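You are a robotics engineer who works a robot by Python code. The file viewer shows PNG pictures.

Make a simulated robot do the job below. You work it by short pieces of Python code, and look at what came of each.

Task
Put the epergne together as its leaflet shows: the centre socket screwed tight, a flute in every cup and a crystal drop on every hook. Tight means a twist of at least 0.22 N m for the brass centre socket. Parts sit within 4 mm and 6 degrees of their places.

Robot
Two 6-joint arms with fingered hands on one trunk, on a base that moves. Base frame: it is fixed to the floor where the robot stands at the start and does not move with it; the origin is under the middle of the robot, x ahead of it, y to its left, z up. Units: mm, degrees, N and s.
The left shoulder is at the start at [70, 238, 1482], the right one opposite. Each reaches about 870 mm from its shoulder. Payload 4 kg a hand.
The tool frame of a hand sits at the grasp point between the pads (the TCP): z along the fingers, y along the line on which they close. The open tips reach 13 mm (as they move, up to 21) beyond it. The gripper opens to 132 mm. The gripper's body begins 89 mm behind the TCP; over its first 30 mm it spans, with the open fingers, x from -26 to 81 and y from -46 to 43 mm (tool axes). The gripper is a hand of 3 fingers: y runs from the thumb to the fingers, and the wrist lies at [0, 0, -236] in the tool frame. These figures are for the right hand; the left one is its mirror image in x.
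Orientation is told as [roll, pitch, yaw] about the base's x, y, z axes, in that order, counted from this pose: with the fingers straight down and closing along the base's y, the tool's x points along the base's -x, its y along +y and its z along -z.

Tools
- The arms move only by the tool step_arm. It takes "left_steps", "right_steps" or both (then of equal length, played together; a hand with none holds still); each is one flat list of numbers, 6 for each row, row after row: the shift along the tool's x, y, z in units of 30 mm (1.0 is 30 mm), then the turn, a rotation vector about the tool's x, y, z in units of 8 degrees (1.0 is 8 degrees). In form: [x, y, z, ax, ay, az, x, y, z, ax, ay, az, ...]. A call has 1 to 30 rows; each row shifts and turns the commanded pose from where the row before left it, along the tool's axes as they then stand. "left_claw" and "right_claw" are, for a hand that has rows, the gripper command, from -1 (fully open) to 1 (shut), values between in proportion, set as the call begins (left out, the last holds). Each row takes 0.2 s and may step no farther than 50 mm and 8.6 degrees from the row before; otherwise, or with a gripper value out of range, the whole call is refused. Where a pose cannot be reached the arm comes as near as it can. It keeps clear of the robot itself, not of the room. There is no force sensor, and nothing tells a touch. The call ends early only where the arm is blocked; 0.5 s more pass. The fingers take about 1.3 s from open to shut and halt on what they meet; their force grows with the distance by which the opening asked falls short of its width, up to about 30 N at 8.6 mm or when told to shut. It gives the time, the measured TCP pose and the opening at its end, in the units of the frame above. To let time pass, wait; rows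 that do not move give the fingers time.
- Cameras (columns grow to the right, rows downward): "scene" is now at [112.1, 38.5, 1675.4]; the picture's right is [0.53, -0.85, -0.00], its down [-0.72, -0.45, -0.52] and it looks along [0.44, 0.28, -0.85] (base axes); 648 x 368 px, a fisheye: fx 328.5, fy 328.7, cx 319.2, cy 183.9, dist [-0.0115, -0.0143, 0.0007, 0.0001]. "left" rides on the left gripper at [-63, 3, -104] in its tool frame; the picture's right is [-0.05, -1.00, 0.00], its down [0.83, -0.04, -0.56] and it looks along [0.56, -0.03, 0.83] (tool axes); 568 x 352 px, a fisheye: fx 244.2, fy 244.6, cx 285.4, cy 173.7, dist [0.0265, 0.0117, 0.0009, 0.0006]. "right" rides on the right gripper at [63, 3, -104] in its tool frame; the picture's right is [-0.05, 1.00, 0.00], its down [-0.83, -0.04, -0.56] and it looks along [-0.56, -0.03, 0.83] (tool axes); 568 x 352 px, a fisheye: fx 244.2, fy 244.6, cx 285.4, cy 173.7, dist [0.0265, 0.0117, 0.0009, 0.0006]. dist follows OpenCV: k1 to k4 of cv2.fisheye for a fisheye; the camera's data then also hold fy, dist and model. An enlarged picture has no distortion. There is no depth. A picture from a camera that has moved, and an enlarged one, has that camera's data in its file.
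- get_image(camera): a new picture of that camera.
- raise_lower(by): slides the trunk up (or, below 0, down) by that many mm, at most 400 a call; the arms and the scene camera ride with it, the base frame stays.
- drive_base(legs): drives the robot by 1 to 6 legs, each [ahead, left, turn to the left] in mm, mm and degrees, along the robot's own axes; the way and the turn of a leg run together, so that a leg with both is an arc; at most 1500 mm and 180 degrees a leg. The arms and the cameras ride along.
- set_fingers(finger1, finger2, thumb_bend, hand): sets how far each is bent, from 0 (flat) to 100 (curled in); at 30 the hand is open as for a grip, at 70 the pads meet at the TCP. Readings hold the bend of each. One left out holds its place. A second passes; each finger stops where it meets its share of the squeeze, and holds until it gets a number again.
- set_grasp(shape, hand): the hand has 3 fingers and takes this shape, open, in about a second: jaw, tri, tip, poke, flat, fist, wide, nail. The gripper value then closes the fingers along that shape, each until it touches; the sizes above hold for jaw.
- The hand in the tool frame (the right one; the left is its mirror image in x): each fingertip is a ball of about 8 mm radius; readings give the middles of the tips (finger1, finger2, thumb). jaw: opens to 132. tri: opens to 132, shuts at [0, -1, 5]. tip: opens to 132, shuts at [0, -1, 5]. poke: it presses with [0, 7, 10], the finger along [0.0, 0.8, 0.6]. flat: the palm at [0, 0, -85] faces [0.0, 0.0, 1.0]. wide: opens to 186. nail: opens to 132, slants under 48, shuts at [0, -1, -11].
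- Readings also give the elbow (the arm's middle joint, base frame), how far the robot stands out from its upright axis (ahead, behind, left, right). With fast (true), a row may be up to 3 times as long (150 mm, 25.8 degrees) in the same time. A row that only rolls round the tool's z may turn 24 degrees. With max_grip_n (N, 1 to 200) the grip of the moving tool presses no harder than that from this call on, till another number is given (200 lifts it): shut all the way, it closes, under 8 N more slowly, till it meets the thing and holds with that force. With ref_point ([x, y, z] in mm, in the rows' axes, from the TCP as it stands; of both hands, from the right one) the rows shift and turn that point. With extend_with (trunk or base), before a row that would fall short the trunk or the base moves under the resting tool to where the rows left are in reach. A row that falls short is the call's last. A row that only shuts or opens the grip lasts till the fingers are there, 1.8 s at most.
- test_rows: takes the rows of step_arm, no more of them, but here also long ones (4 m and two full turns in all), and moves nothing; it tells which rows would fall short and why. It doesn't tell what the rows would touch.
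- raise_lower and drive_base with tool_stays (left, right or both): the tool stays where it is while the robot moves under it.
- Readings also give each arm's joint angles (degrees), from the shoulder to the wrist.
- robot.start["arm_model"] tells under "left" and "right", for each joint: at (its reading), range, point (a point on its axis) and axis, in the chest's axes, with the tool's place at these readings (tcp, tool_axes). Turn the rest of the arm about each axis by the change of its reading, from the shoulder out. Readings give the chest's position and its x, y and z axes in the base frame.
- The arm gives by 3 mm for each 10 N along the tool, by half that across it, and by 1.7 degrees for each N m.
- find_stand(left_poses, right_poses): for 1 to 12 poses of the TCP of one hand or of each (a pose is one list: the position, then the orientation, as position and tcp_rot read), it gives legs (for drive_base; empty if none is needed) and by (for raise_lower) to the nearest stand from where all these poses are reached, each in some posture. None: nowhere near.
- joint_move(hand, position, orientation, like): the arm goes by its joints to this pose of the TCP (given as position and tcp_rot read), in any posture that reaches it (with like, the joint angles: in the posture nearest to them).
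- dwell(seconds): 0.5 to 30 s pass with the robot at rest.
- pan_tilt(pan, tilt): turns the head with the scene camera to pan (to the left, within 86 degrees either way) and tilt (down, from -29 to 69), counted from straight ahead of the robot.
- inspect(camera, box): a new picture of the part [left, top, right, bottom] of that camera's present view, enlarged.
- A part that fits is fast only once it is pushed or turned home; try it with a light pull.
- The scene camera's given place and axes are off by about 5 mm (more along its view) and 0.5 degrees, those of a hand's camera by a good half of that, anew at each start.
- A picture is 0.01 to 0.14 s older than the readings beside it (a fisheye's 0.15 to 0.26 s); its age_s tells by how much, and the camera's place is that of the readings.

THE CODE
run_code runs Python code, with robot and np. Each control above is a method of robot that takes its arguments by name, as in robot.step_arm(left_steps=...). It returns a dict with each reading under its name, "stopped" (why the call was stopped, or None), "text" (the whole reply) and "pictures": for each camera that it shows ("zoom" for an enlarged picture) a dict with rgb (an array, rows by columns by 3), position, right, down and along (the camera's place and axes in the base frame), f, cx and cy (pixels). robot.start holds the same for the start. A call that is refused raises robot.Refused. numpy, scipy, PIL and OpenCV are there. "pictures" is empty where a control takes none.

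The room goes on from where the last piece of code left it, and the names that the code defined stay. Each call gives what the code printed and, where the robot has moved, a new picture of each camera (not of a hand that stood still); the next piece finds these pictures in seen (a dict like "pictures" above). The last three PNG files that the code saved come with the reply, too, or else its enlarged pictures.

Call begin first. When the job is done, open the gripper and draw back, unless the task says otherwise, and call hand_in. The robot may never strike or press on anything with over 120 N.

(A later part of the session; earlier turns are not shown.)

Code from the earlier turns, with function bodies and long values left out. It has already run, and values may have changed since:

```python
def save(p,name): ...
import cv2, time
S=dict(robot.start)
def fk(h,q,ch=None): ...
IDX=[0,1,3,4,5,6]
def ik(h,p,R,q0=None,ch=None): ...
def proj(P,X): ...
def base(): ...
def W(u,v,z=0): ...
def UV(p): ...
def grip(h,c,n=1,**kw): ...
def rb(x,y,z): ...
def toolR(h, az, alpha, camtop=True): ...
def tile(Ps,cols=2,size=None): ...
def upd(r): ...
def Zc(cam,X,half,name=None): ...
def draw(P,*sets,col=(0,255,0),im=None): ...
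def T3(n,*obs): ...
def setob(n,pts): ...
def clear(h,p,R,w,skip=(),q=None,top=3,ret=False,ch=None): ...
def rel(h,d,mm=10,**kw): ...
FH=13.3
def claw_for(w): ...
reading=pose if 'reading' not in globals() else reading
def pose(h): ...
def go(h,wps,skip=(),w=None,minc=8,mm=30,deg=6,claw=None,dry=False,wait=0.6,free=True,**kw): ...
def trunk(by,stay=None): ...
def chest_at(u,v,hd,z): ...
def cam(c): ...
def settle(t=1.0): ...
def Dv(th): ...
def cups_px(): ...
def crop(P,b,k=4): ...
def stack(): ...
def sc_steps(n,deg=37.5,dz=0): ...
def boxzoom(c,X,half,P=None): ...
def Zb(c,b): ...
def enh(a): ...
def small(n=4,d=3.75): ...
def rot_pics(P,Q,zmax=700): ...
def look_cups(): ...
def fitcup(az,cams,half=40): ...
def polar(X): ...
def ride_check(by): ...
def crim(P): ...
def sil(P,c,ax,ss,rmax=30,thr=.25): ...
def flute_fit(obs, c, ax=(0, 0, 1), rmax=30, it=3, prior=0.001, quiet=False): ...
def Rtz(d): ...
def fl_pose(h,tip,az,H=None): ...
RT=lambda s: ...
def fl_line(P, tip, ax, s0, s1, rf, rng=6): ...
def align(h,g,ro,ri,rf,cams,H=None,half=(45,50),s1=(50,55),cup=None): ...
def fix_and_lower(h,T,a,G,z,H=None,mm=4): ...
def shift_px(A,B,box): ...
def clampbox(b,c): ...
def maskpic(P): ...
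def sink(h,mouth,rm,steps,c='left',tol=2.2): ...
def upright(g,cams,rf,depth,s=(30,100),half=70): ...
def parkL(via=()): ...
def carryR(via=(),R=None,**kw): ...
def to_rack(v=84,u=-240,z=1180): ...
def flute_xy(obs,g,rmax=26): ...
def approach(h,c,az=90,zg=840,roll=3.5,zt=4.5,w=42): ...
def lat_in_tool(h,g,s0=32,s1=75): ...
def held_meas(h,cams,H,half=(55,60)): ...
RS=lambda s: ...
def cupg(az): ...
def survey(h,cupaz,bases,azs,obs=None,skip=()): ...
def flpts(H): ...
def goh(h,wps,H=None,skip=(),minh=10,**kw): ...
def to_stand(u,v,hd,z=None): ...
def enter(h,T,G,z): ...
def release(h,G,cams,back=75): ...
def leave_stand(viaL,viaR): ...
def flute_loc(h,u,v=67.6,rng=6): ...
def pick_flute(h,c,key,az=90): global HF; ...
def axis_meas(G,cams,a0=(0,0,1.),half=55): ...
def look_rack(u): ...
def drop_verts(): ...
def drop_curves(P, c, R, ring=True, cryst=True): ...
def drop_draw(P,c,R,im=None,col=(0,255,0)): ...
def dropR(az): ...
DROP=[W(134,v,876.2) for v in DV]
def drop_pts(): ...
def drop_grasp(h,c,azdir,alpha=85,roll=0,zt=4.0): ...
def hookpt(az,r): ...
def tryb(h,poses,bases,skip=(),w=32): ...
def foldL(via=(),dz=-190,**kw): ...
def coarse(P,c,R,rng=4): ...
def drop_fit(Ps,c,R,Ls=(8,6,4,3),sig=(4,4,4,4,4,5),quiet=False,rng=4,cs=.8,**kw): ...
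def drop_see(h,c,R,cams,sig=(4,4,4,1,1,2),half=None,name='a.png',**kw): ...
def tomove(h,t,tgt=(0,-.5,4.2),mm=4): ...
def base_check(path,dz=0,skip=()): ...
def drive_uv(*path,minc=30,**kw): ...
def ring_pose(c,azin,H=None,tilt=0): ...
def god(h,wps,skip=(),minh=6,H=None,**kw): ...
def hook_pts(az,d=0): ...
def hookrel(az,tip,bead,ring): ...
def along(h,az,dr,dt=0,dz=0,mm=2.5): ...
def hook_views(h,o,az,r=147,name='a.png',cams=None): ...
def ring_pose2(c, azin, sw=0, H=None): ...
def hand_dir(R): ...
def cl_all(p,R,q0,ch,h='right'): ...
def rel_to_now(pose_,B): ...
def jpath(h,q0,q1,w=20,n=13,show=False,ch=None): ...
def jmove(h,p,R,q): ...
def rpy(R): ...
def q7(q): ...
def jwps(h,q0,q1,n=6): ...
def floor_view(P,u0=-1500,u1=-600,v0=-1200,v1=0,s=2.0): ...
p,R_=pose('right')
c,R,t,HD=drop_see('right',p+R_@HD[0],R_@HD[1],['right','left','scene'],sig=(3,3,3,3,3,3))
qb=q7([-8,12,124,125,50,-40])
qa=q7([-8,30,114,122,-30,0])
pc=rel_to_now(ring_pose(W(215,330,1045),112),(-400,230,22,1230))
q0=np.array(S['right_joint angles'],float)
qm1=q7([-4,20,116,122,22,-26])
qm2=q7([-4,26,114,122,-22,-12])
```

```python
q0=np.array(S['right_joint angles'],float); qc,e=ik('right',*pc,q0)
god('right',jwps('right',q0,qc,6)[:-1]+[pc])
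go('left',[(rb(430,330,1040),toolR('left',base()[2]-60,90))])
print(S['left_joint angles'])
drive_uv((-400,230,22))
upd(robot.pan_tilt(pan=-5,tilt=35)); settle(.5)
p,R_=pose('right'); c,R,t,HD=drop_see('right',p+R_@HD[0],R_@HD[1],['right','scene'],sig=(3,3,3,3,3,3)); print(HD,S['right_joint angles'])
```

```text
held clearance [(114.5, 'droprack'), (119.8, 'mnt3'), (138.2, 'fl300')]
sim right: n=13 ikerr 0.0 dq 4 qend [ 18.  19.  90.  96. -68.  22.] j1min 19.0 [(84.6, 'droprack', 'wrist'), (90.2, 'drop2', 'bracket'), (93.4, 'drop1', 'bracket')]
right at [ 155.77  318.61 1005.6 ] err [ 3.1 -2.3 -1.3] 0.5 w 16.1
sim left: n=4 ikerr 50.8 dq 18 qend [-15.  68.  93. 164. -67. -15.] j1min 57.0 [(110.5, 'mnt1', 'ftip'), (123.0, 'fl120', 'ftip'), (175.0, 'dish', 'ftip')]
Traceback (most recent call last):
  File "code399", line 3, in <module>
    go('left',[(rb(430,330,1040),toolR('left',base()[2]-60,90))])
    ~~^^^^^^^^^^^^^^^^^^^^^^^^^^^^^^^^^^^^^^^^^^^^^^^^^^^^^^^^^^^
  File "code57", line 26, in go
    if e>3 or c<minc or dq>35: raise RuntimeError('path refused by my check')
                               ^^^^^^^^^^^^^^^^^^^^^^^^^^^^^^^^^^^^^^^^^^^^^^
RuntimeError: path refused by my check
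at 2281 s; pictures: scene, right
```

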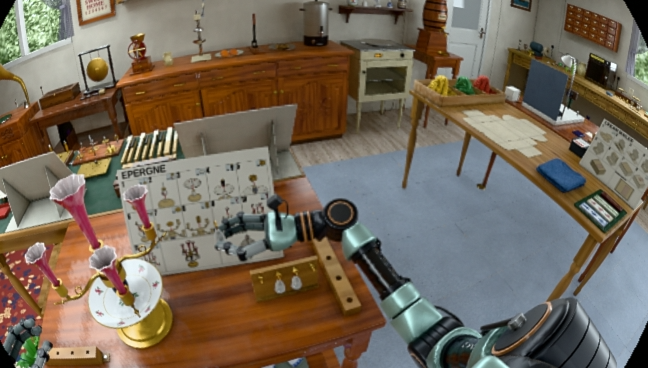

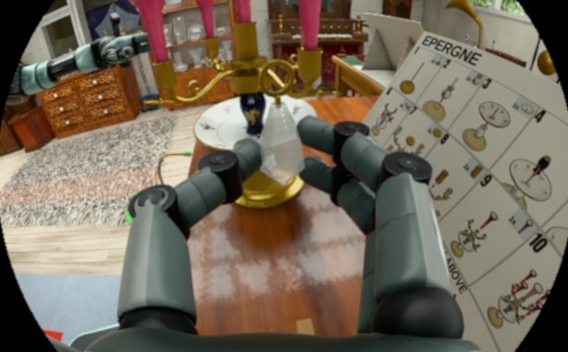

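```python
print(S['left_joint angles'])
go('left',[(rb(450,240,1040),toolR('left',base()[2]-68,90))],dry=True)
foldL(dry=True)
foldL()
drive_uv((-400,230,22))
upd(robot.pan_tilt(pan=-5,tilt=35)); settle(.5)
p,R_=pose('right'); c,R,t,HD=drop_see('right',p+R_@HD[0],R_@HD[1],['right','scene'],sig=(3,3,3,3,3,3)); print(HD,S['right_joint angles'])
```

```text
[-6.8, 57.2, 0.0, 103.4, 146.1, -48.9, 0.7]
sim left: n=3 ikerr 1.0 dq 6 qend [-19.  69. 111. 164. -50. -15.] j1min 57.0 [(105.7, 'mnt1', 'ftip'), (111.4, 'fl120', 'ftip'), (160.3, 'dish', 'ftip')]
sim left: n=7 ikerr 0.0 dq 6 qend [-24.  57. 130. 140. -40.   0.] j1min 57.0 [(102.9, 'mnt1', 'ftip'), (106.0, 'fl120', 'ftip'), (119.7, 'mnt2', 'ftip')]
sim left: n=7 ikerr 0.0 dq 6 qend [-24.  57. 130. 140. -40.   0.] j1min 57.0 [(102.9, 'mnt1', 'ftip'), (106.0, 'fl120', 'ftip'), (119.7, 'mnt2', 'ftip')]
left at [-137.61  519.39 1040.6 ] err [ 0.4 -0.9  1.8] 0.1 w 41.6
{'left': (80.4, 'mnt2', 'ftip'), 'right': (85.8, 'droprack', 'wrist')}
base [-395.6   229.56] 22.3 t 2286.2
ring [ 217.5  327.9 1043.6] az 112.0 tilt u,v [-0.8  0.9] inl 248 / 307 cam shifts [0.7 0.8]
grip point in tool [0.2 0.5 5. ]
[array([38.76,  0.23,  2.04]), array([[ 0.06, -0.04,  1.  ],
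       [-0.44, -0.9 , -0.01],
       [ 0.9 , -0.43, -0.08]])] [17.9, 20.2, 0.0, 90.9, 96.2, -67.2, 22.2]
at 2288 s; pictures: scene, right, left, a.png
```

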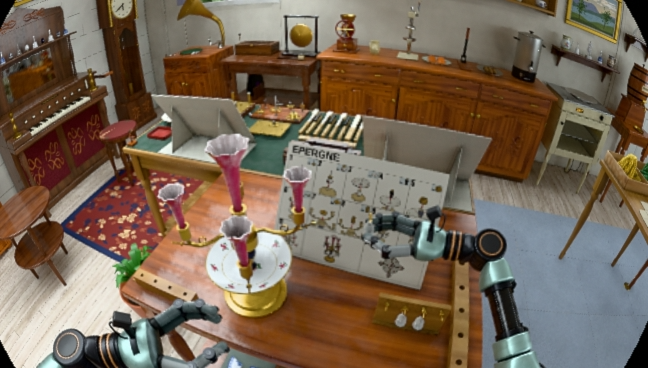

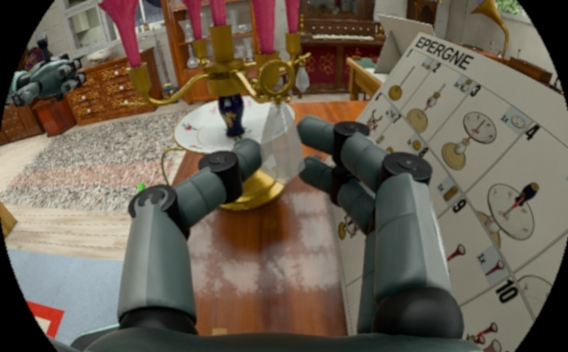

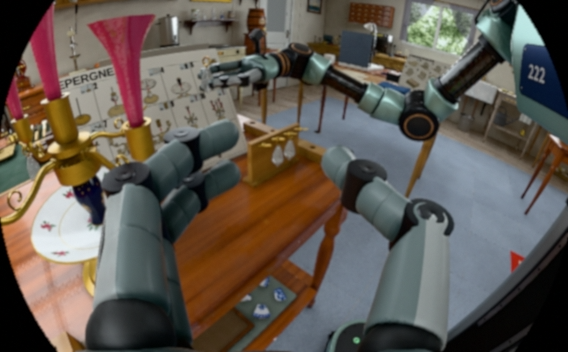

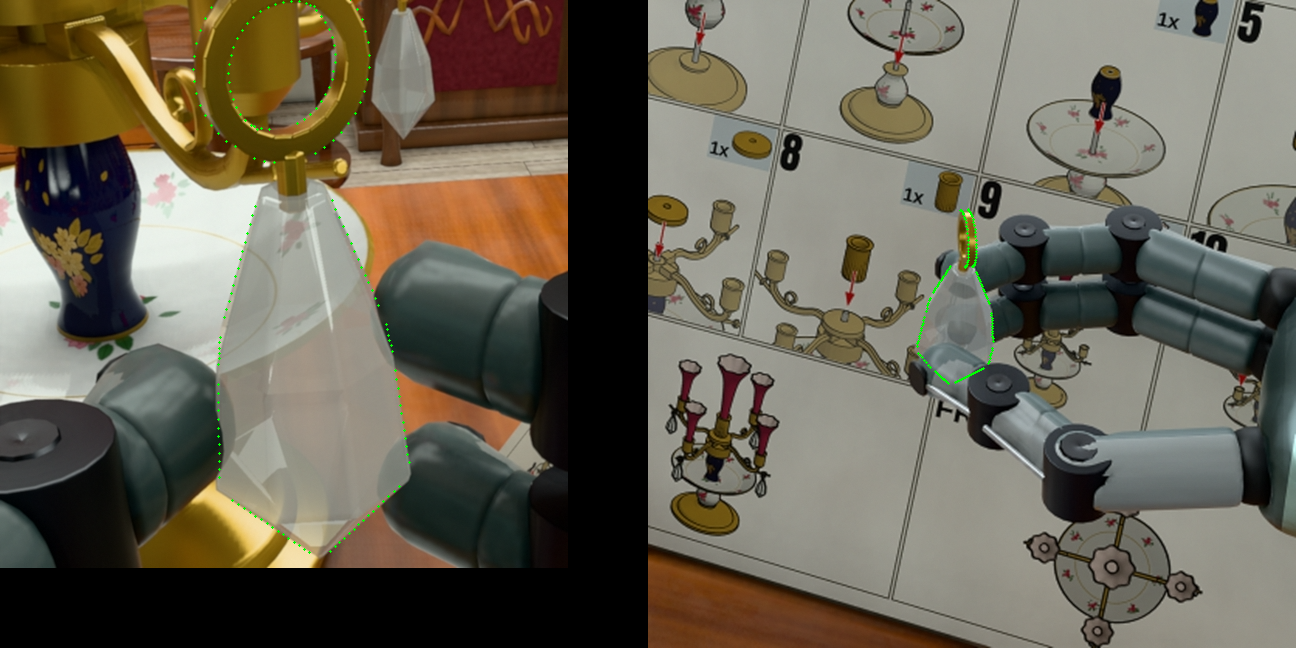

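```python
pA0=ring_pose(hookpt(300.3,200),118); pA=ring_pose(hookpt(300.3,169),120.3)
god('right',[pA0,pA],mm=10,minh=4)
settle(.5)
hk=hookpt(300.3,152); Zs=[Zc('right',hk,40),Zc('scene',hk,30),Zc('left',hk,30)]; save(tile(Zs,3),'a.png')
rg=reading('right'); cr=rg[0]+rg[1]@HD[0]
for Z in Zs: print(proj(Z,np.array([hookpt(300.3,155),hookpt(300.3,134.5),cr])).round(0))
```

```text
held clearance [(10.5, 'mnt3'), (44.3, 'fl300'), (69.0, 'dish')]
sim right: n=14 ikerr 0.0 dq 4 qend [ 34.   5.  60.  89. -75.   5.] j1min 5.0 [(24.2, 'mnt3', 'ftip'), (40.1, 'droprack', 'forearm'), (45.6, 'drop1', 'forearm')]
right at [235.42 426.89 957.  ] err [-0.6  2.2  1.6] 0.2 w 15.1
[[307. 303.]
 [232. 317.]
 [376. 257.]]
[[338. 318.]
 [268. 346.]
 [378. 293.]]
[[325. 297.]
 [270. 352.]
 [349. 256.]]
at 2293 s; pictures: scene, right, left, a.png
```

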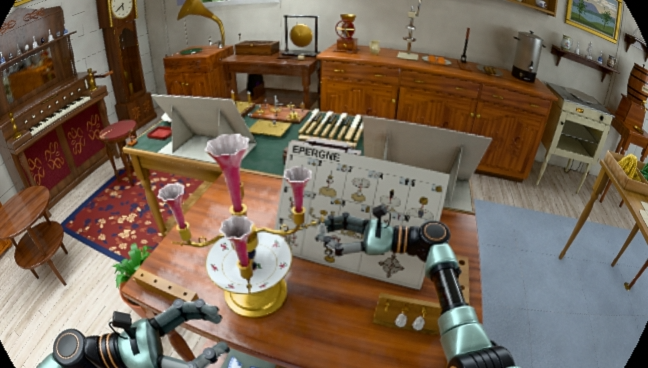

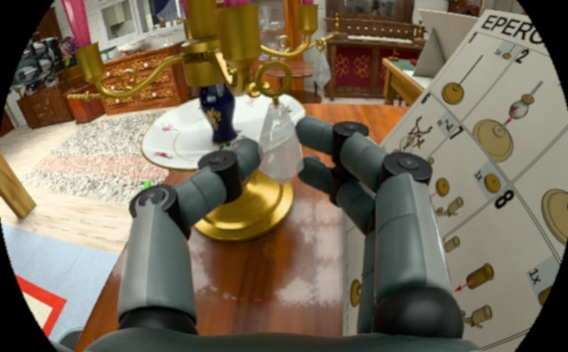

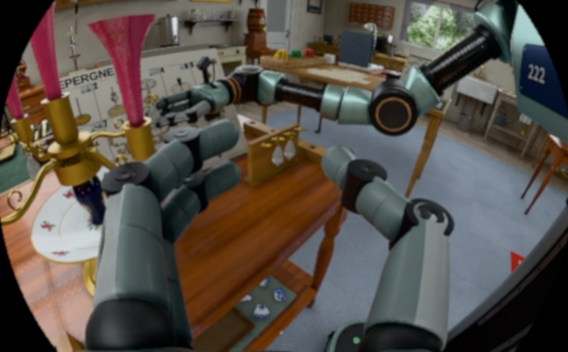

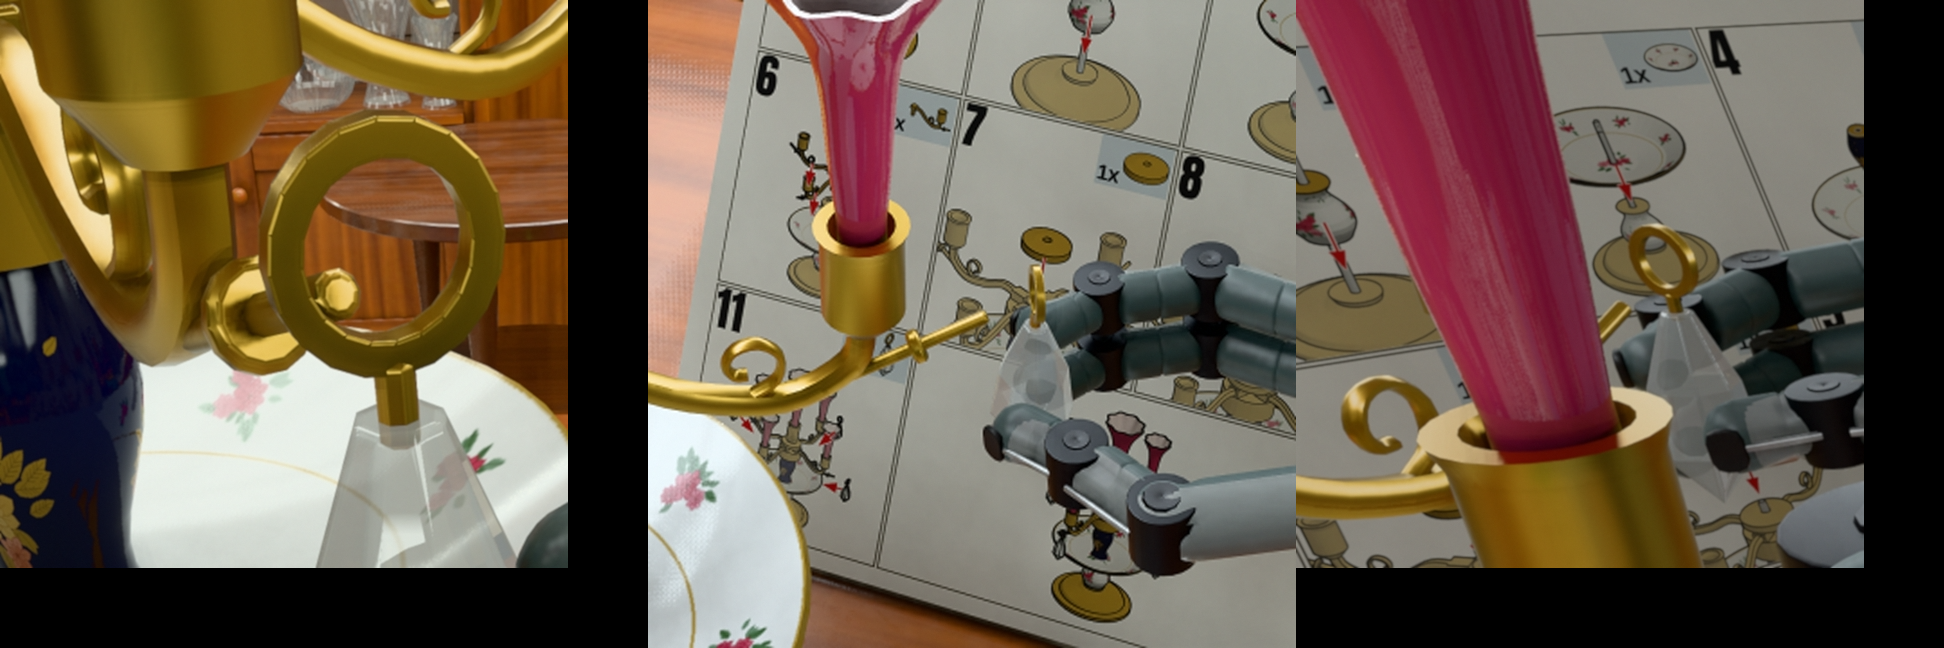

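```python
tip=T3('tip',(Zs[0],338,293),(Zs[1],338,317))
bead=T3('bead',(Zs[0],258,315),(Zs[1],269,346))
ring=T3('ring',(Zs[0],382,243),(Zs[1],390,295))
dr,dt,dz=hookrel(300.3,tip,bead,ring)
assert abs(dt)<5 and abs(dz)<5
along('right',300.3,4-dr,-dt,-dz-.3)
hk=hookpt(300.3,148); Zs=[Zc('right',hk,40),Zc('scene',hk,30)]; save(tile(Zs,2),'a.png'); print(S['right_width'],S['right_fingertips'])
```

```text
tip [230.34 442.45 988.98] [0.9, 0.9]
bead [219.98 459.96 981.79] [0.7, 0.7]
ring [235.92 428.61 996.47] [0.9, 0.9]
hook slope 19.5 az 300.6 len 21.6
ring-tip: radial 14.8 tangential -2.2 above the axis 2.6 | ring-bead radial 35.1
16.7 [[12.3, 15.7, 5.3], [-10.9, 16.3, 5.3], [-0.5, -17.4, 3.9]]
at 2295 s; pictures: scene, right, a.png
```

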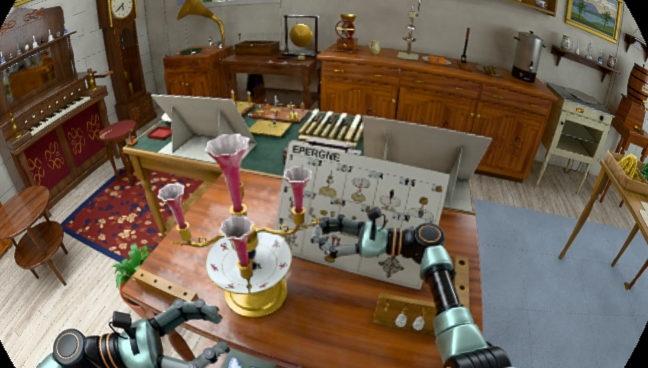

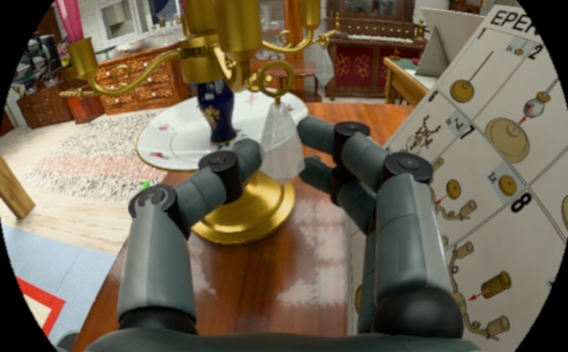

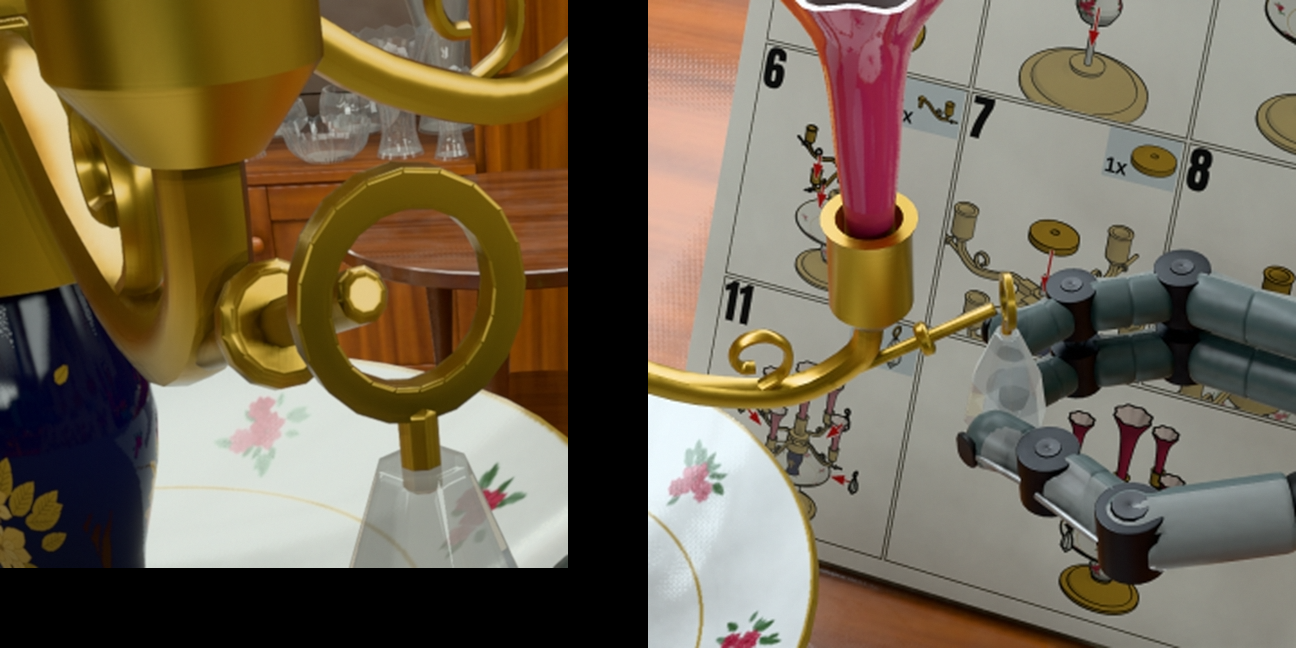

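```python
tip=T3('tip',(Zs[0],364,295),(Zs[1],993-648,308))
bead=T3('bead',(Zs[0],276,322),(Zs[1],924-648,338))
ring=T3('ring',(Zs[0],406,294),(Zs[1],1008-648,304))
dr,dt,dz=hookrel(300.3,tip,bead,ring)
assert abs(dt)<2.5 and abs(dz)<2.5
along('right',300.3,0,-dt,-dz-.5,mm=2); along('right',300.3,-12,0,0,mm=2)
hk=hookpt(300.3,144); Zs=[Zc('right',hk,40),Zc('scene',hk,30)]; save(tile(Zs,2),'a.png'); print(S['right_width'])
```

```text
tip [230.71 442.72 988.66] [0.5, 0.5]
bead [220.21 460.23 981.62] [0.7, 0.7]
ring [233.81 439.22 989.2 ] [1.0, 1.0]
hook slope 19.0 az 301.0 len 21.6
ring-tip: radial 4.6 tangential 0.9 above the axis -1.0 | ring-bead radial 25.0
16.7
at 2298 s; pictures: scene, right, a.png
```

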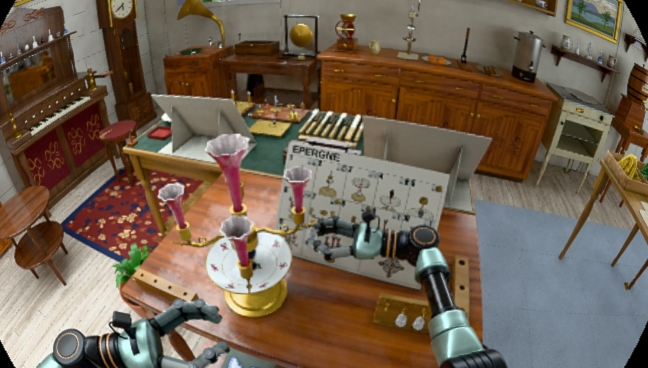

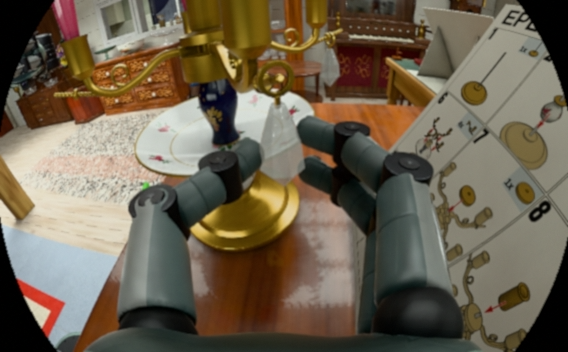

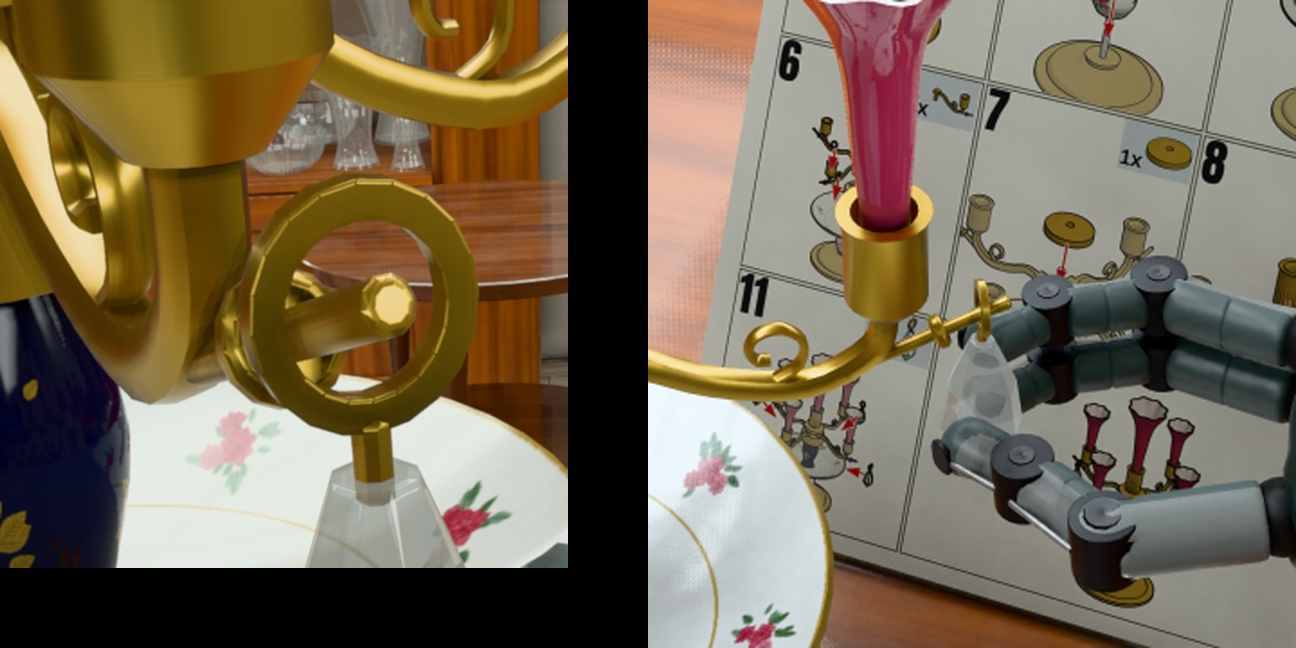

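```python
tip=T3('tip',(Zs[0],391,303),(Zs[1],1009-648,301))
bead=T3('bead',(Zs[0],283,337),(Zs[1],939-648,331))
ring=T3('ring',(Zs[0],360,303),(Zs[1],983-648,310))
dr,dt,dz=hookrel(300.3,tip,bead,ring); rb_=(ring-bead)@Dv(300.3)
assert abs(dt)<2.5 and abs(dz)<2.5
along('right',300.3,-(rb_-5.3),-dt,-2.6-dz,mm=2)
hk=hookpt(300.3,141); Zs=[Zc('right',hk,40),Zc('scene',hk,30)]; save(tile(Zs,2),'a.png'); print(S['right_width'])
```

```text
tip [230.66 442.45 988.1 ] [0.2, 0.2]
bead [220.16 460.24 980.75] [0.2, 0.2]
ring [227.54 449.34 985.91] [0.6, 0.6]
hook slope 19.6 az 300.5 len 21.9
ring-tip: radial -7.5 tangential 0.8 above the axis 0.3 | ring-bead radial 13.1
16.7
at 2300 s; pictures: scene, right, a.png
```

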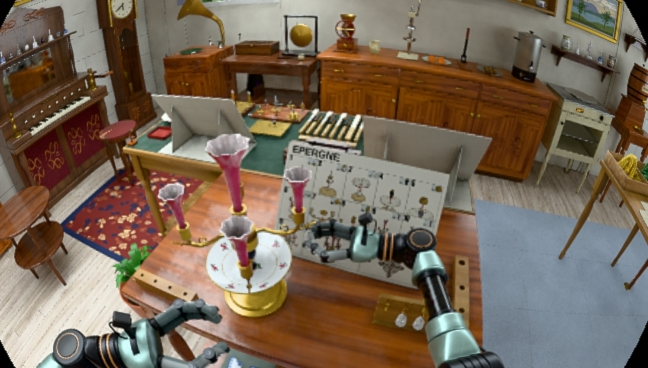

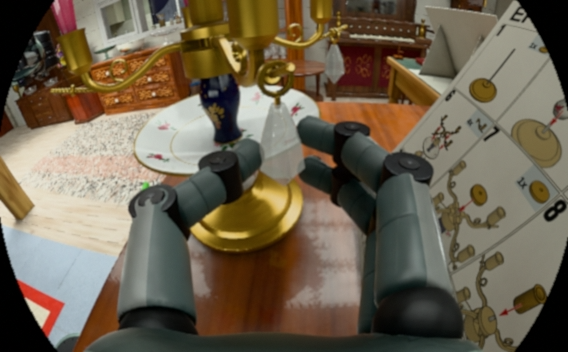

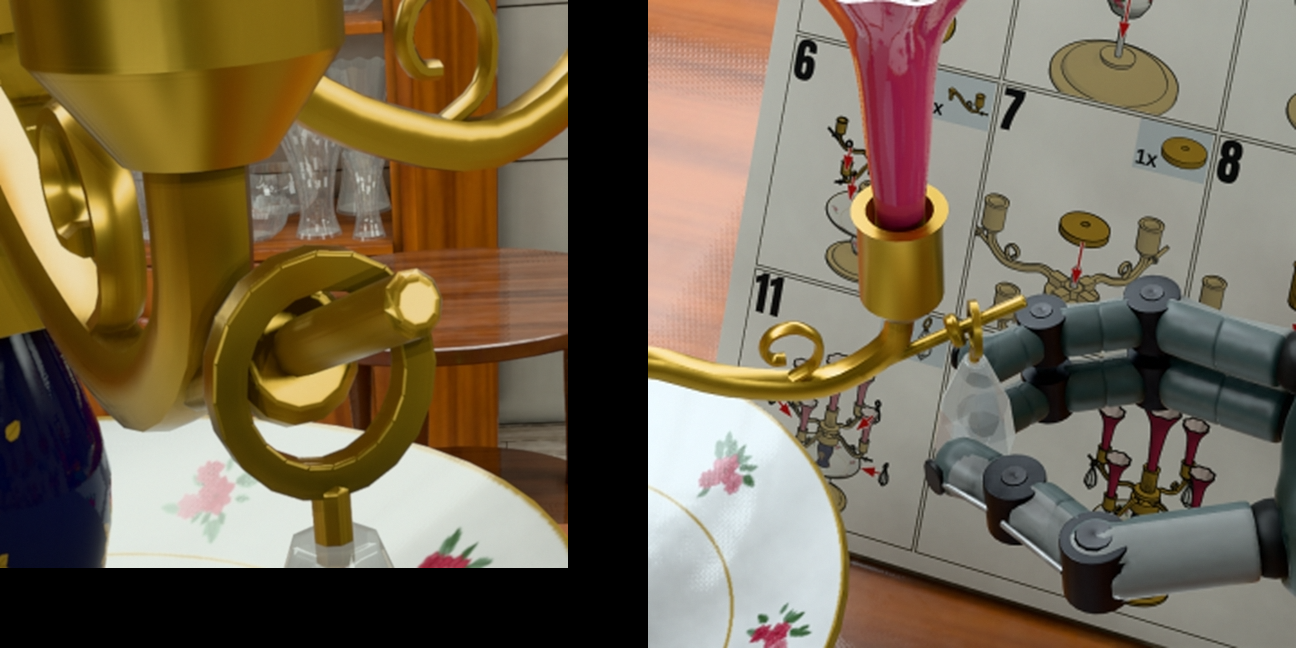

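```python
tip=T3('tip',(Zs[0],414,299),(Zs[1],1024-648,302))
bead=T3('bead',(Zs[0],292,355),(Zs[1],955-648,331))
ring=T3('ring',(Zs[0],321,373),(Zs[1],974-648,329))
dr,dt,dz=hookrel(300.3,tip,bead,ring); rb_=(ring-bead)@Dv(300.3)
assert abs(dt)<2 and -4<dz<0 and rb_<8
along('right',300.3,-(rb_-4.8),-dt,-3.0-dz,mm=1)
grip('right',claw_for(24),n=4); grip('right',claw_for(34),n=4); settle(1.5)
p,R_=pose('right'); rel('right',-R_[:,2]*30,mm=5); settle(1)
c,R,t,_=drop_see('right',hookpt(300.3,138)-[0,0,5],dropR(120.3),['right','scene'],sig=(3,3,3,3,3,5))
setob('d300',drop_pts()@R.T+c)
```

```text
tip [230.5  442.44 987.74] [0.3, 0.3]
bead [220.41 460.07 980.17] [0.1, 0.1]
ring [223.01 455.19 980.14] [0.2, 0.2]
hook slope 20.4 az 299.8 len 21.7
ring-tip: radial -14.8 tangential -0.0 above the axis -2.7 | ring-bead radial 5.5
right width 22.7 bend [63.0, 63.0, 63.0] tips [[11.6, 19.1, 6.1], [-11.9, 19.6, 6.3], [0.2, -20.8, 4.3]]
right width 32.4 bend [60.0, 60.0, 60.0] tips [[11.8, 26.0, 6.4], [-12.1, 25.4, 6.0], [-0.2, -25.7, 4.2]]
ring [221.1 457.7 977.9] az 120.2 tilt u,v [-0.6  1. ] inl 259 / 316 cam shifts [0.3 0.3]
grip point in tool [-1.2 -1.1 34.1]
at 2309 s; pictures: scene, right, a.png
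```

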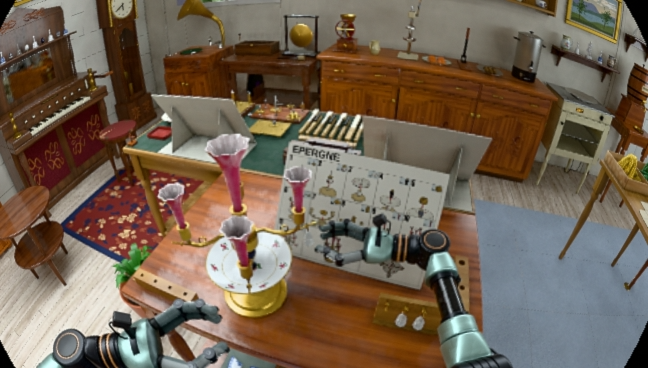

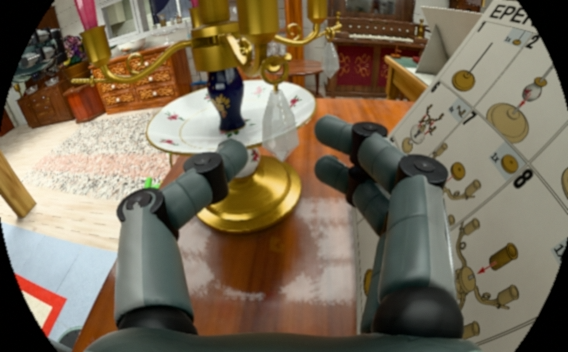

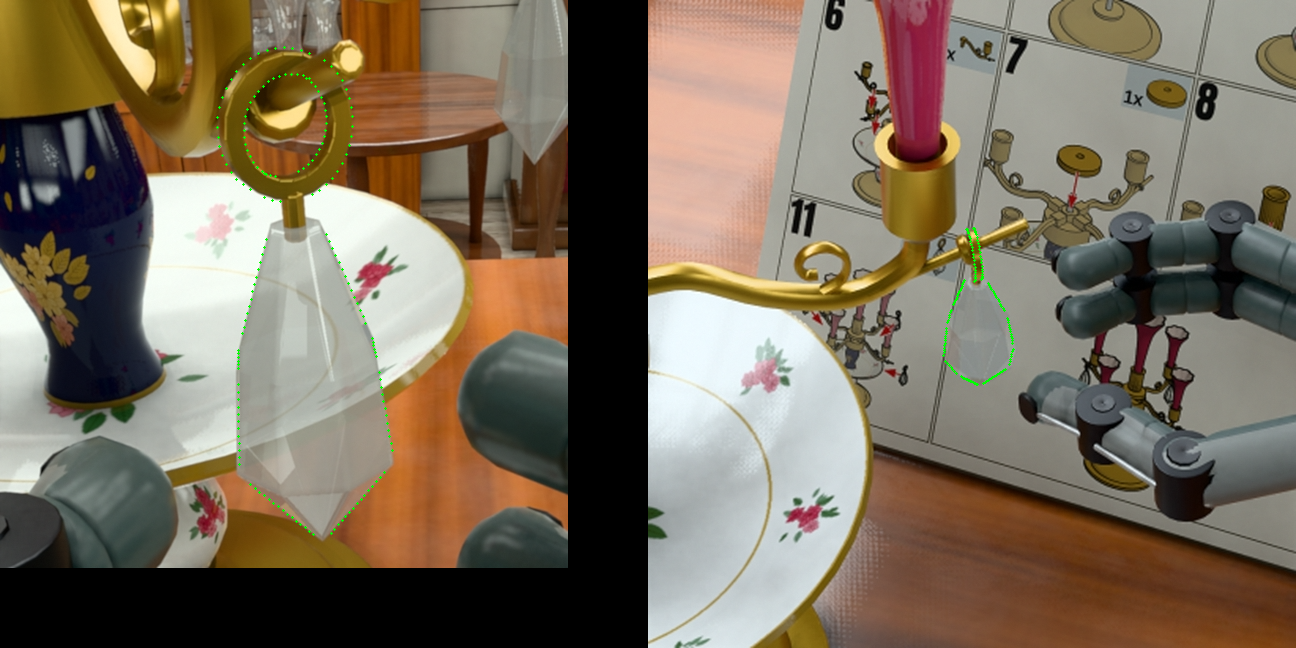

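```python
p,R_=pose('right')
go('right',[(p-R_[:,2]*40+[0,0,20],None),(W(170,310,1010),toolR('right',FH+80,85))],w=34)
def best(h,p,R,B,w=18,skip=()):
    ch=chest_at(*B); sg=1 if h=='right' else -1
    seeds=[[20,10,0,90,90,-60,10],[0,50,0,100,140,-50,0],[0,5,0,115,120,50,-40],[40,10,0,60,90,-90,0]]
    q,e=min((ik(h,p,R,s,ch) for s in seeds),key=lambda t:round(t[1]))
    return q[IDX].round(0),round(e,1),clear(h,p,R,w,skip,q,ch=ch,ret=True,top=1)[0]
for d in (-82.2,-37.2):
    gA=drop_grasp('left',hookpt(120.3,170),d,83,roll=3); gB=drop_grasp('left',hookpt(120.3,139)-[0,0,3],d,83,roll=3)
    for B in [(-280,430,0,1150),(-300,430,10,1150),(-330,400,20,1150),(-330,330,35,1100),(-300,440,-10,1150),(-450,400,25,1150)]:
        print(d,B,best('left',*gA,B),best('left',*gB,B))
```

```text
sim right: n=6 ikerr 0.0 dq 11 qend [  5.  23. 108.  93. -56.  30.] j1min 5.0 [(32.1, 'mnt3', 'ftip'), (33.4, 'droprack', 'forearm'), (34.7, 'd300', 'ftip')]
right at [ 169.44  308.6  1008.9 ] err [-0.2 -1.5 -1.1] 0.2 w 32.5
-82.2 (-280, 430, 0, 1150) (array([-23.,  78.,  99., 164., -78., -22.]), np.float64(39.5), (17.3, 'mnt1', 'ftip')) (array([-25.,  78., 105., 164., -70., -23.]), np.float64(22.1), (20.8, 'mnt1', 'ftip'))
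-82.2 (-300, 430, 10, 1150) (array([  2.,  52., 101., 135., -85.,   7.]), np.float64(0.0), (17.3, 'mnt1', 'ftip')) (array([  5.,  43., 101., 126., -86.,  11.]), np.float64(0.0), (20.8, 'mnt1', 'ftip'))
-82.2 (-330, 400, 20, 1150) (array([  27.,   25.,   82.,  112., -107.,   15.]), np.float64(0.0), (17.3, 'mnt1', 'ftip')) (array([  27.,   20.,   82.,  107., -107.,   15.]), np.float64(0.0), (20.8, 'mnt1', 'ftip'))
-82.2 (-330, 330, 35, 1100) (array([  47.,    9.,   61.,   99., -115.,   14.]), np.float64(29.7), (17.3, 'mnt1', 'ftip')) (array([  47.,    5.,   59.,   95., -115.,   12.]), np.float64(22.9), (20.8, 'mnt1', 'ftip'))
-82.2 (-300, 440, -10, 1150) (array([-45.,  90.,  91.,   8.,  85., 132.]), np.float64(76.1), (17.3, 'mnt1', 'ftip')) (array([-25.,  74.,  94., 164., -80., -26.]), np.float64(71.0), (20.8, 'mnt1', 'ftip'))
-82.2 (-450, 400, 25, 1150) (array([  61.,    6.,   28.,   85., -112.,   -7.]), np.float64(0.0), (17.3, 'mnt1', 'ftip')) (array([  62.,    3.,   23.,   82., -109.,  -11.]), np.float64(0.0), (20.8, 'mnt1', 'ftip'))
-37.2 (-280, 430, 0, 1150) (array([-66.,  83., 128.,  64.,  56.,  66.]), np.float64(92.4), (22.4, 'mnt1', 'ftip')) (array([-66.,  87., 133.,  74.,  53.,  57.]), np.float64(69.0), (24.9, 'mnt1', 'ftip'))
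-37.2 (-300, 430, 10, 1150) (array([-46.,  90., 129.,  60.,  33.,  84.]), np.float64(44.5), (22.4, 'mnt1', 'ftip')) (array([-33.,  67., 133., 164.,  -9., -26.]), np.float64(28.3), (24.9, 'mnt1', 'ftip'))
-37.2 (-330, 400, 20, 1150) (array([-11.,  50., 123., 112., -36.,  27.]), np.float64(0.0), (22.4, 'mnt1', 'ftip')) (array([ -7.,  36., 123.,  96., -45.,  33.]), np.float64(0.0), (24.9, 'mnt1', 'ftip'))
-37.2 (-330, 330, 35, 1100) (array([ 20.,  19., 105.,  92., -75.,  36.]), np.float64(0.0), (22.4, 'mnt1', 'ftip')) (array([ 19.,  12., 106.,  85., -76.,  36.]), np.float64(0.0), (24.9, 'mnt1', 'ftip'))
-37.2 (-300, 440, -10, 1150) (array([-66.,  69., 124.,  57.,  58.,  68.]), np.float64(115.8), (22.4, 'mnt1', 'ftip')) (array([-66.,  71., 131.,  67.,  52.,  57.]), np.float64(92.2), (24.9, 'mnt1', 'ftip'))
-37.2 (-450, 400, 25, 1150) (array([ 19.,   9.,  99.,  79., -68.,  31.]), np.float64(0.0), (22.4, 'mnt1', 'ftip')) (array([ 19.,   3.,  98.,  74., -68.,  29.]), np.float64(0.0), (24.9, 'mnt1', 'ftip'))
at 2311 s; pictures: scene, right, left
```

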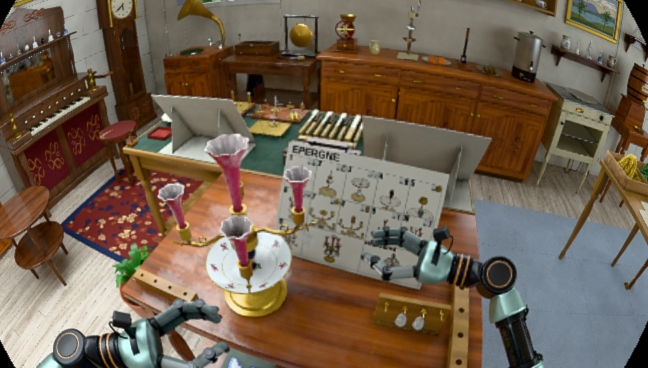

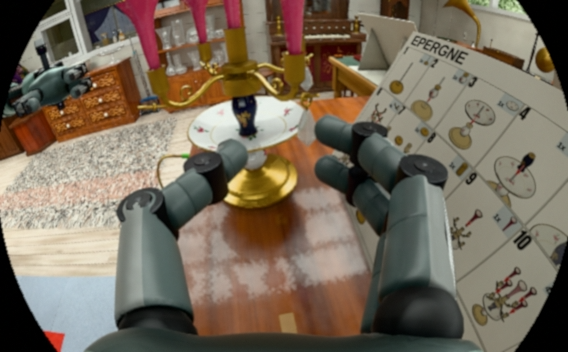

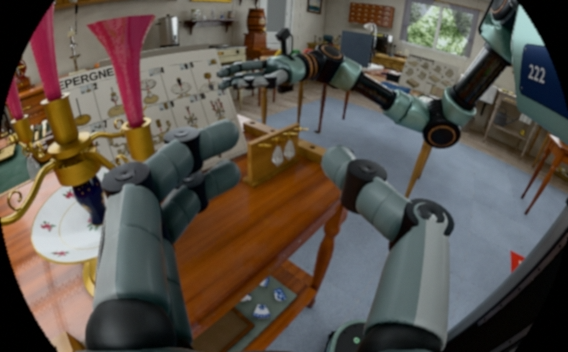

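```python
g2=drop_grasp('left',DROP[2],-22.5,83,roll=3); pre2=(g2[0]-g2[1][:,2]*45,g2[1])
for B in [(-430,80,10,1150),(-430,30,15,1150),(-430,0,20,1150),(-420,50,20,1150),(-420,100,22,1150),(-420,50,20,1080),(-400,-20,25,1150)]:
    print(B,best('left',*g2,B,27,('drop2',)),best('left',*pre2,B,27,('drop2',)))
gA=drop_grasp('left',hookpt(120.3,170),-82.2,83,roll=3); gB=drop_grasp('left',hookpt(120.3,139)-[0,0,3],-82.2,83,roll=3)
for B in [(-360,400,12,1150),(-400,400,12,1150),(-360,380,14,1200),(-400,400,12,1230)]:
    print(B,best('left',*gA,B),best('left',*gB,B))
clear('left',*g2,27,('drop2',))
```

```text
(-430, 80, 10, 1150) (array([ -7., -16., 107.,  51., -41.,  21.]), np.float64(0.0), (1.1, 'droprack', 'ftip')) (array([-13., -13., 115.,  53., -42.,  23.]), np.float64(0.0), (25.1, 'droprack', 'ftip'))
(-430, 30, 15, 1150) (array([ -2., -12., 103.,  56., -44.,  21.]), np.float64(0.0), (1.1, 'droprack', 'ftip')) (array([ -8.,  -7., 111.,  59., -44.,  23.]), np.float64(0.0), (25.1, 'droprack', 'ftip'))
(-430, 0, 20, 1150) (array([  3., -12.,  98.,  58., -47.,  18.]), np.float64(0.0), (1.1, 'droprack', 'ftip')) (array([ -3.,  -7., 106.,  61., -48.,  21.]), np.float64(0.0), (25.1, 'droprack', 'ftip'))
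(-420, 50, 20, 1150) (array([ -2., -22., 101.,  52., -49.,  14.]), np.float64(0.0), (1.1, 'droprack', 'ftip')) (array([ -8., -18., 109.,  54., -51.,  16.]), np.float64(0.0), (25.1, 'droprack', 'ftip'))
(-420, 100, 22, 1150) (array([  0., -23.,  93.,  59., -52.,   5.]), np.float64(36.4), (1.1, 'droprack', 'ftip')) (array([ -8., -23., 104.,  57., -55.,   8.]), np.float64(27.7), (25.1, 'droprack', 'ftip'))
(-420, 50, 20, 1080) (array([  1., -23., 109.,  44., -57.,  25.]), np.float64(10.5), (1.1, 'droprack', 'ftip')) (array([ -6., -23., 119.,  44., -60.,  26.]), np.float64(1.2), (25.1, 'droprack', 'ftip'))
(-400, -20, 25, 1150) (array([  2., -14.,  99.,  59., -52.,  16.]), np.float64(0.0), (1.1, 'droprack', 'ftip')) (array([ -3.,  -8., 106.,  63., -53.,  18.]), np.float64(0.0), (25.1, 'droprack', 'ftip'))
(-360, 400, 12, 1150) (array([  22.,   36.,   83.,  120., -100.,   12.]), np.float64(0.0), (17.3, 'mnt1', 'ftip')) (array([  23.,   31.,   83.,  115., -100.,   12.]), np.float64(0.0), (20.8, 'mnt1', 'ftip'))
(-400, 400, 12, 1150) (array([  30.,   30.,   73.,  113., -104.,   11.]), np.float64(0.0), (17.3, 'mnt1', 'ftip')) (array([  31.,   25.,   73.,  109., -103.,   11.]), np.float64(0.0), (20.8, 'mnt1', 'ftip'))
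(-360, 380, 14, 1200) (array([  25.,   31.,   71.,  113., -107.,    4.]), np.float64(0.0), (17.3, 'mnt1', 'ftip')) (array([  25.,   26.,   71.,  109., -105.,    4.]), np.float64(0.0), (20.8, 'mnt1', 'ftip'))
(-400, 400, 12, 1230) (array([  29.,   26.,   62.,  107., -106.,   -2.]), np.float64(0.0), (17.3, 'mnt1', 'ftip')) (array([  30.,   22.,   61.,  103., -105.,   -3.]), np.float64(0.0), (20.8, 'mnt1', 'ftip'))
[(1.1, 'droprack', 'ftip'), (2.6, 'drop1', 'ttip'), (29.8, 'table', 'bracket')]
at 2311 s; pictures: none, as the robot has not moved
```

```python
for B in [(-430,-60,15,1150),(-430,-90,20,1150),(-430,-40,10,1150),(-420,-60,12,1180)]:
    print(B,best('left',*g2,B,27,('drop2',)),best('left',*pre2,B,27,('drop2',)))
upd(robot.pan_tilt(pan=-75,tilt=40)); settle(.5); P=cam('scene')
G=np.vstack([np.linspace(W(u,-1200,0),W(u,0,0),13) for u in (-900,-600,-300,0,300)])
save(cv2.resize(draw(P,G),None,fx=2,fy=2),'a.png'); print(S['stands out'])
```

```text
(-430, -60, 15, 1150) (array([  3.,   6.,  99.,  71., -41.,  24.]), np.float64(0.0), (1.1, 'droprack', 'ftip')) (array([ -4.,  13., 106.,  76., -39.,  26.]), np.float64(0.0), (25.1, 'droprack', 'ftip'))
(-430, -90, 20, 1150) (array([  8.,   3.,  92.,  73., -46.,  19.]), np.float64(0.0), (1.1, 'droprack', 'ftip')) (array([  2.,  10.,  99.,  77., -45.,  22.]), np.float64(0.0), (25.1, 'droprack', 'ftip'))
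(-430, -40, 10, 1150) (array([ -3.,  10., 104.,  70., -35.,  28.]), np.float64(0.0), (1.1, 'droprack', 'ftip')) (array([-10.,  17., 111.,  75., -31.,  30.]), np.float64(0.0), (25.1, 'droprack', 'ftip'))
(-420, -60, 12, 1180) (array([ -2.,  10.,  98.,  80., -35.,  17.]), np.float64(0.0), (1.1, 'droprack', 'ftip')) (array([ -9.,  17., 105.,  86., -32.,  18.]), np.float64(0.0), (25.1, 'droprack', 'ftip'))
[595.0, 266.0, 589.0, 433.0]
at 2313 s; pictures: scene, a.png
```

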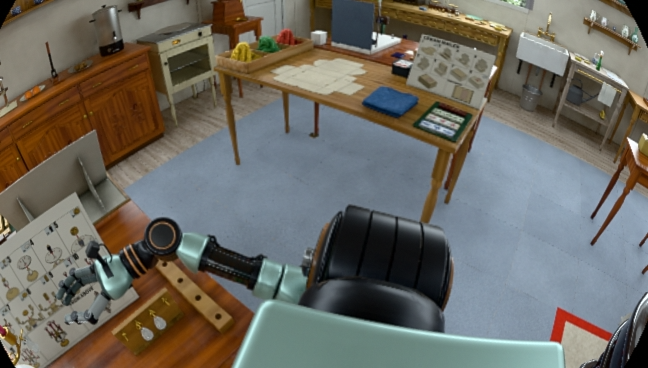

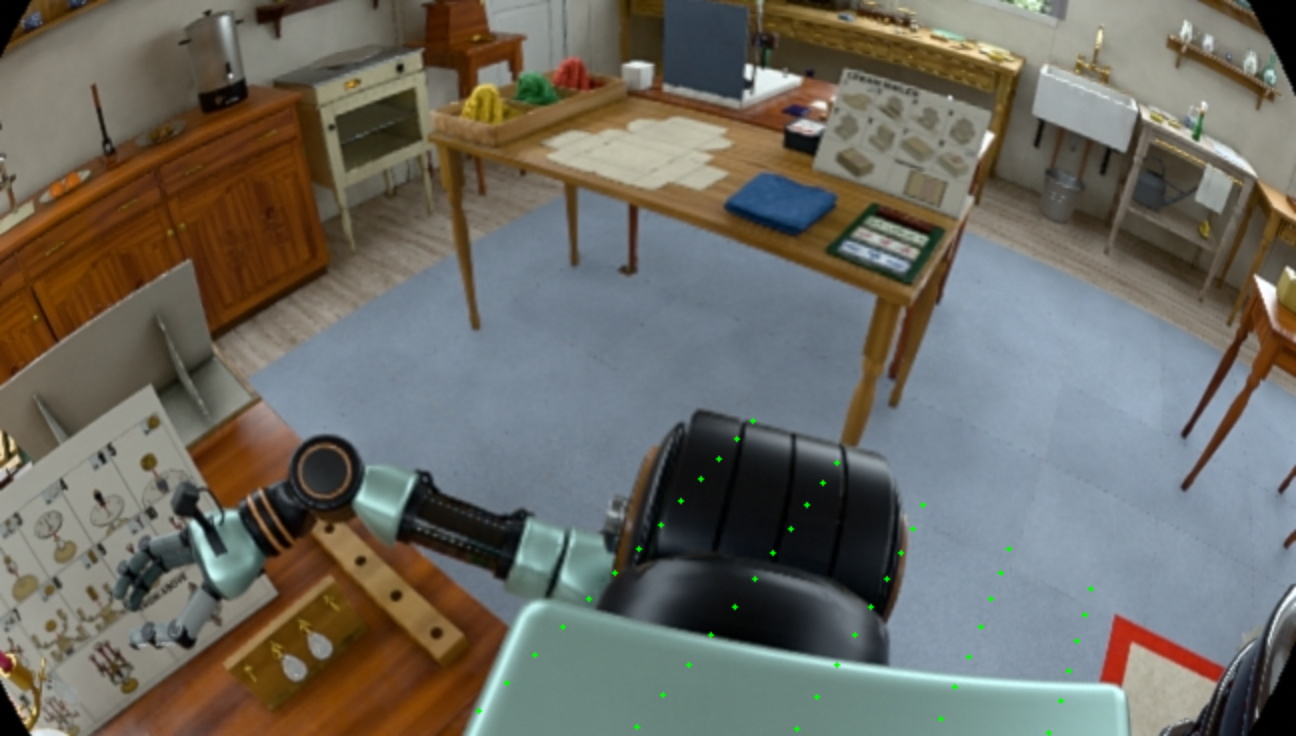

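```python
drive_uv((-410,-70,17))
upd(robot.pan_tilt(pan=5,tilt=38))
print(UV(pose('left')[0]),UV(pose('right')[0]))
assert ride_check(-70)>30
trunk(-70)
go('left',[(g2[0]-g2[1][:,2]*110+[0,0,70],g2[1]),(g2[0]-g2[1][:,2]*60+[0,0,10],g2[1]),(g2[0]-g2[1][:,2]*32,g2[1])],w=42,dry=True)
for tg,az in (((70,10,900),70),((50,0,890),65),((90,0,900),80)):
    go('right',[(W(*tg),toolR('right',FH+az,88))],w=34,dry=True)
```

```text
{'left': (82.4, 'mnt2', 'ftip'), 'right': (94.2, 'droprack', 'wrist')}
base [-412.42  -73.7 ] 16.8 t 2316.7
[ -91.39  158.06 1039.3 ] [ 158.14  -48.27 1009.5 ]
left (176.7, 'table', 'fbase')
right (146.6, 'table', 'ftip')
chest z 1158.8 L [-90.04 158.57 969.6 ] R [159.1  -48.09 939.1 ]
sim left: n=11 ikerr 0.0 dq 14 qend [ -3.  12. 104.  78. -40.  22.] j1min 12.0 [(19.1, 'droprack', 'ftip'), (23.0, 'drop2', 'ttip'), (28.3, 'drop1', 'ttip')]
sim right: n=4 ikerr 0.0 dq 6 qend [-11.   3. 119.  77. -55.  24.] j1min 3.0 [(83.2, 'fluterack', 'ftip'), (97.7, 'table', 'fmid'), (121.1, 'droprack', 'ftip')]
sim right: n=5 ikerr 0.0 dq 7 qend [-19.   0. 124.  75. -51.  21.] j1min 0.0 [(80.8, 'fluterack', 'ftip'), (89.0, 'table', 'ftip'), (139.5, 'droprack', 'ftip')]
sim right: n=4 ikerr 0.0 dq 3 qend [ -2.  11. 110.  90. -62.  21.] j1min 11.0 [(85.8, 'fluterack', 'ftip'), (98.4, 'table', 'fmid'), (118.5, 'droprack', 'ftip')]
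at 2321 s; pictures: scene, right, left
```

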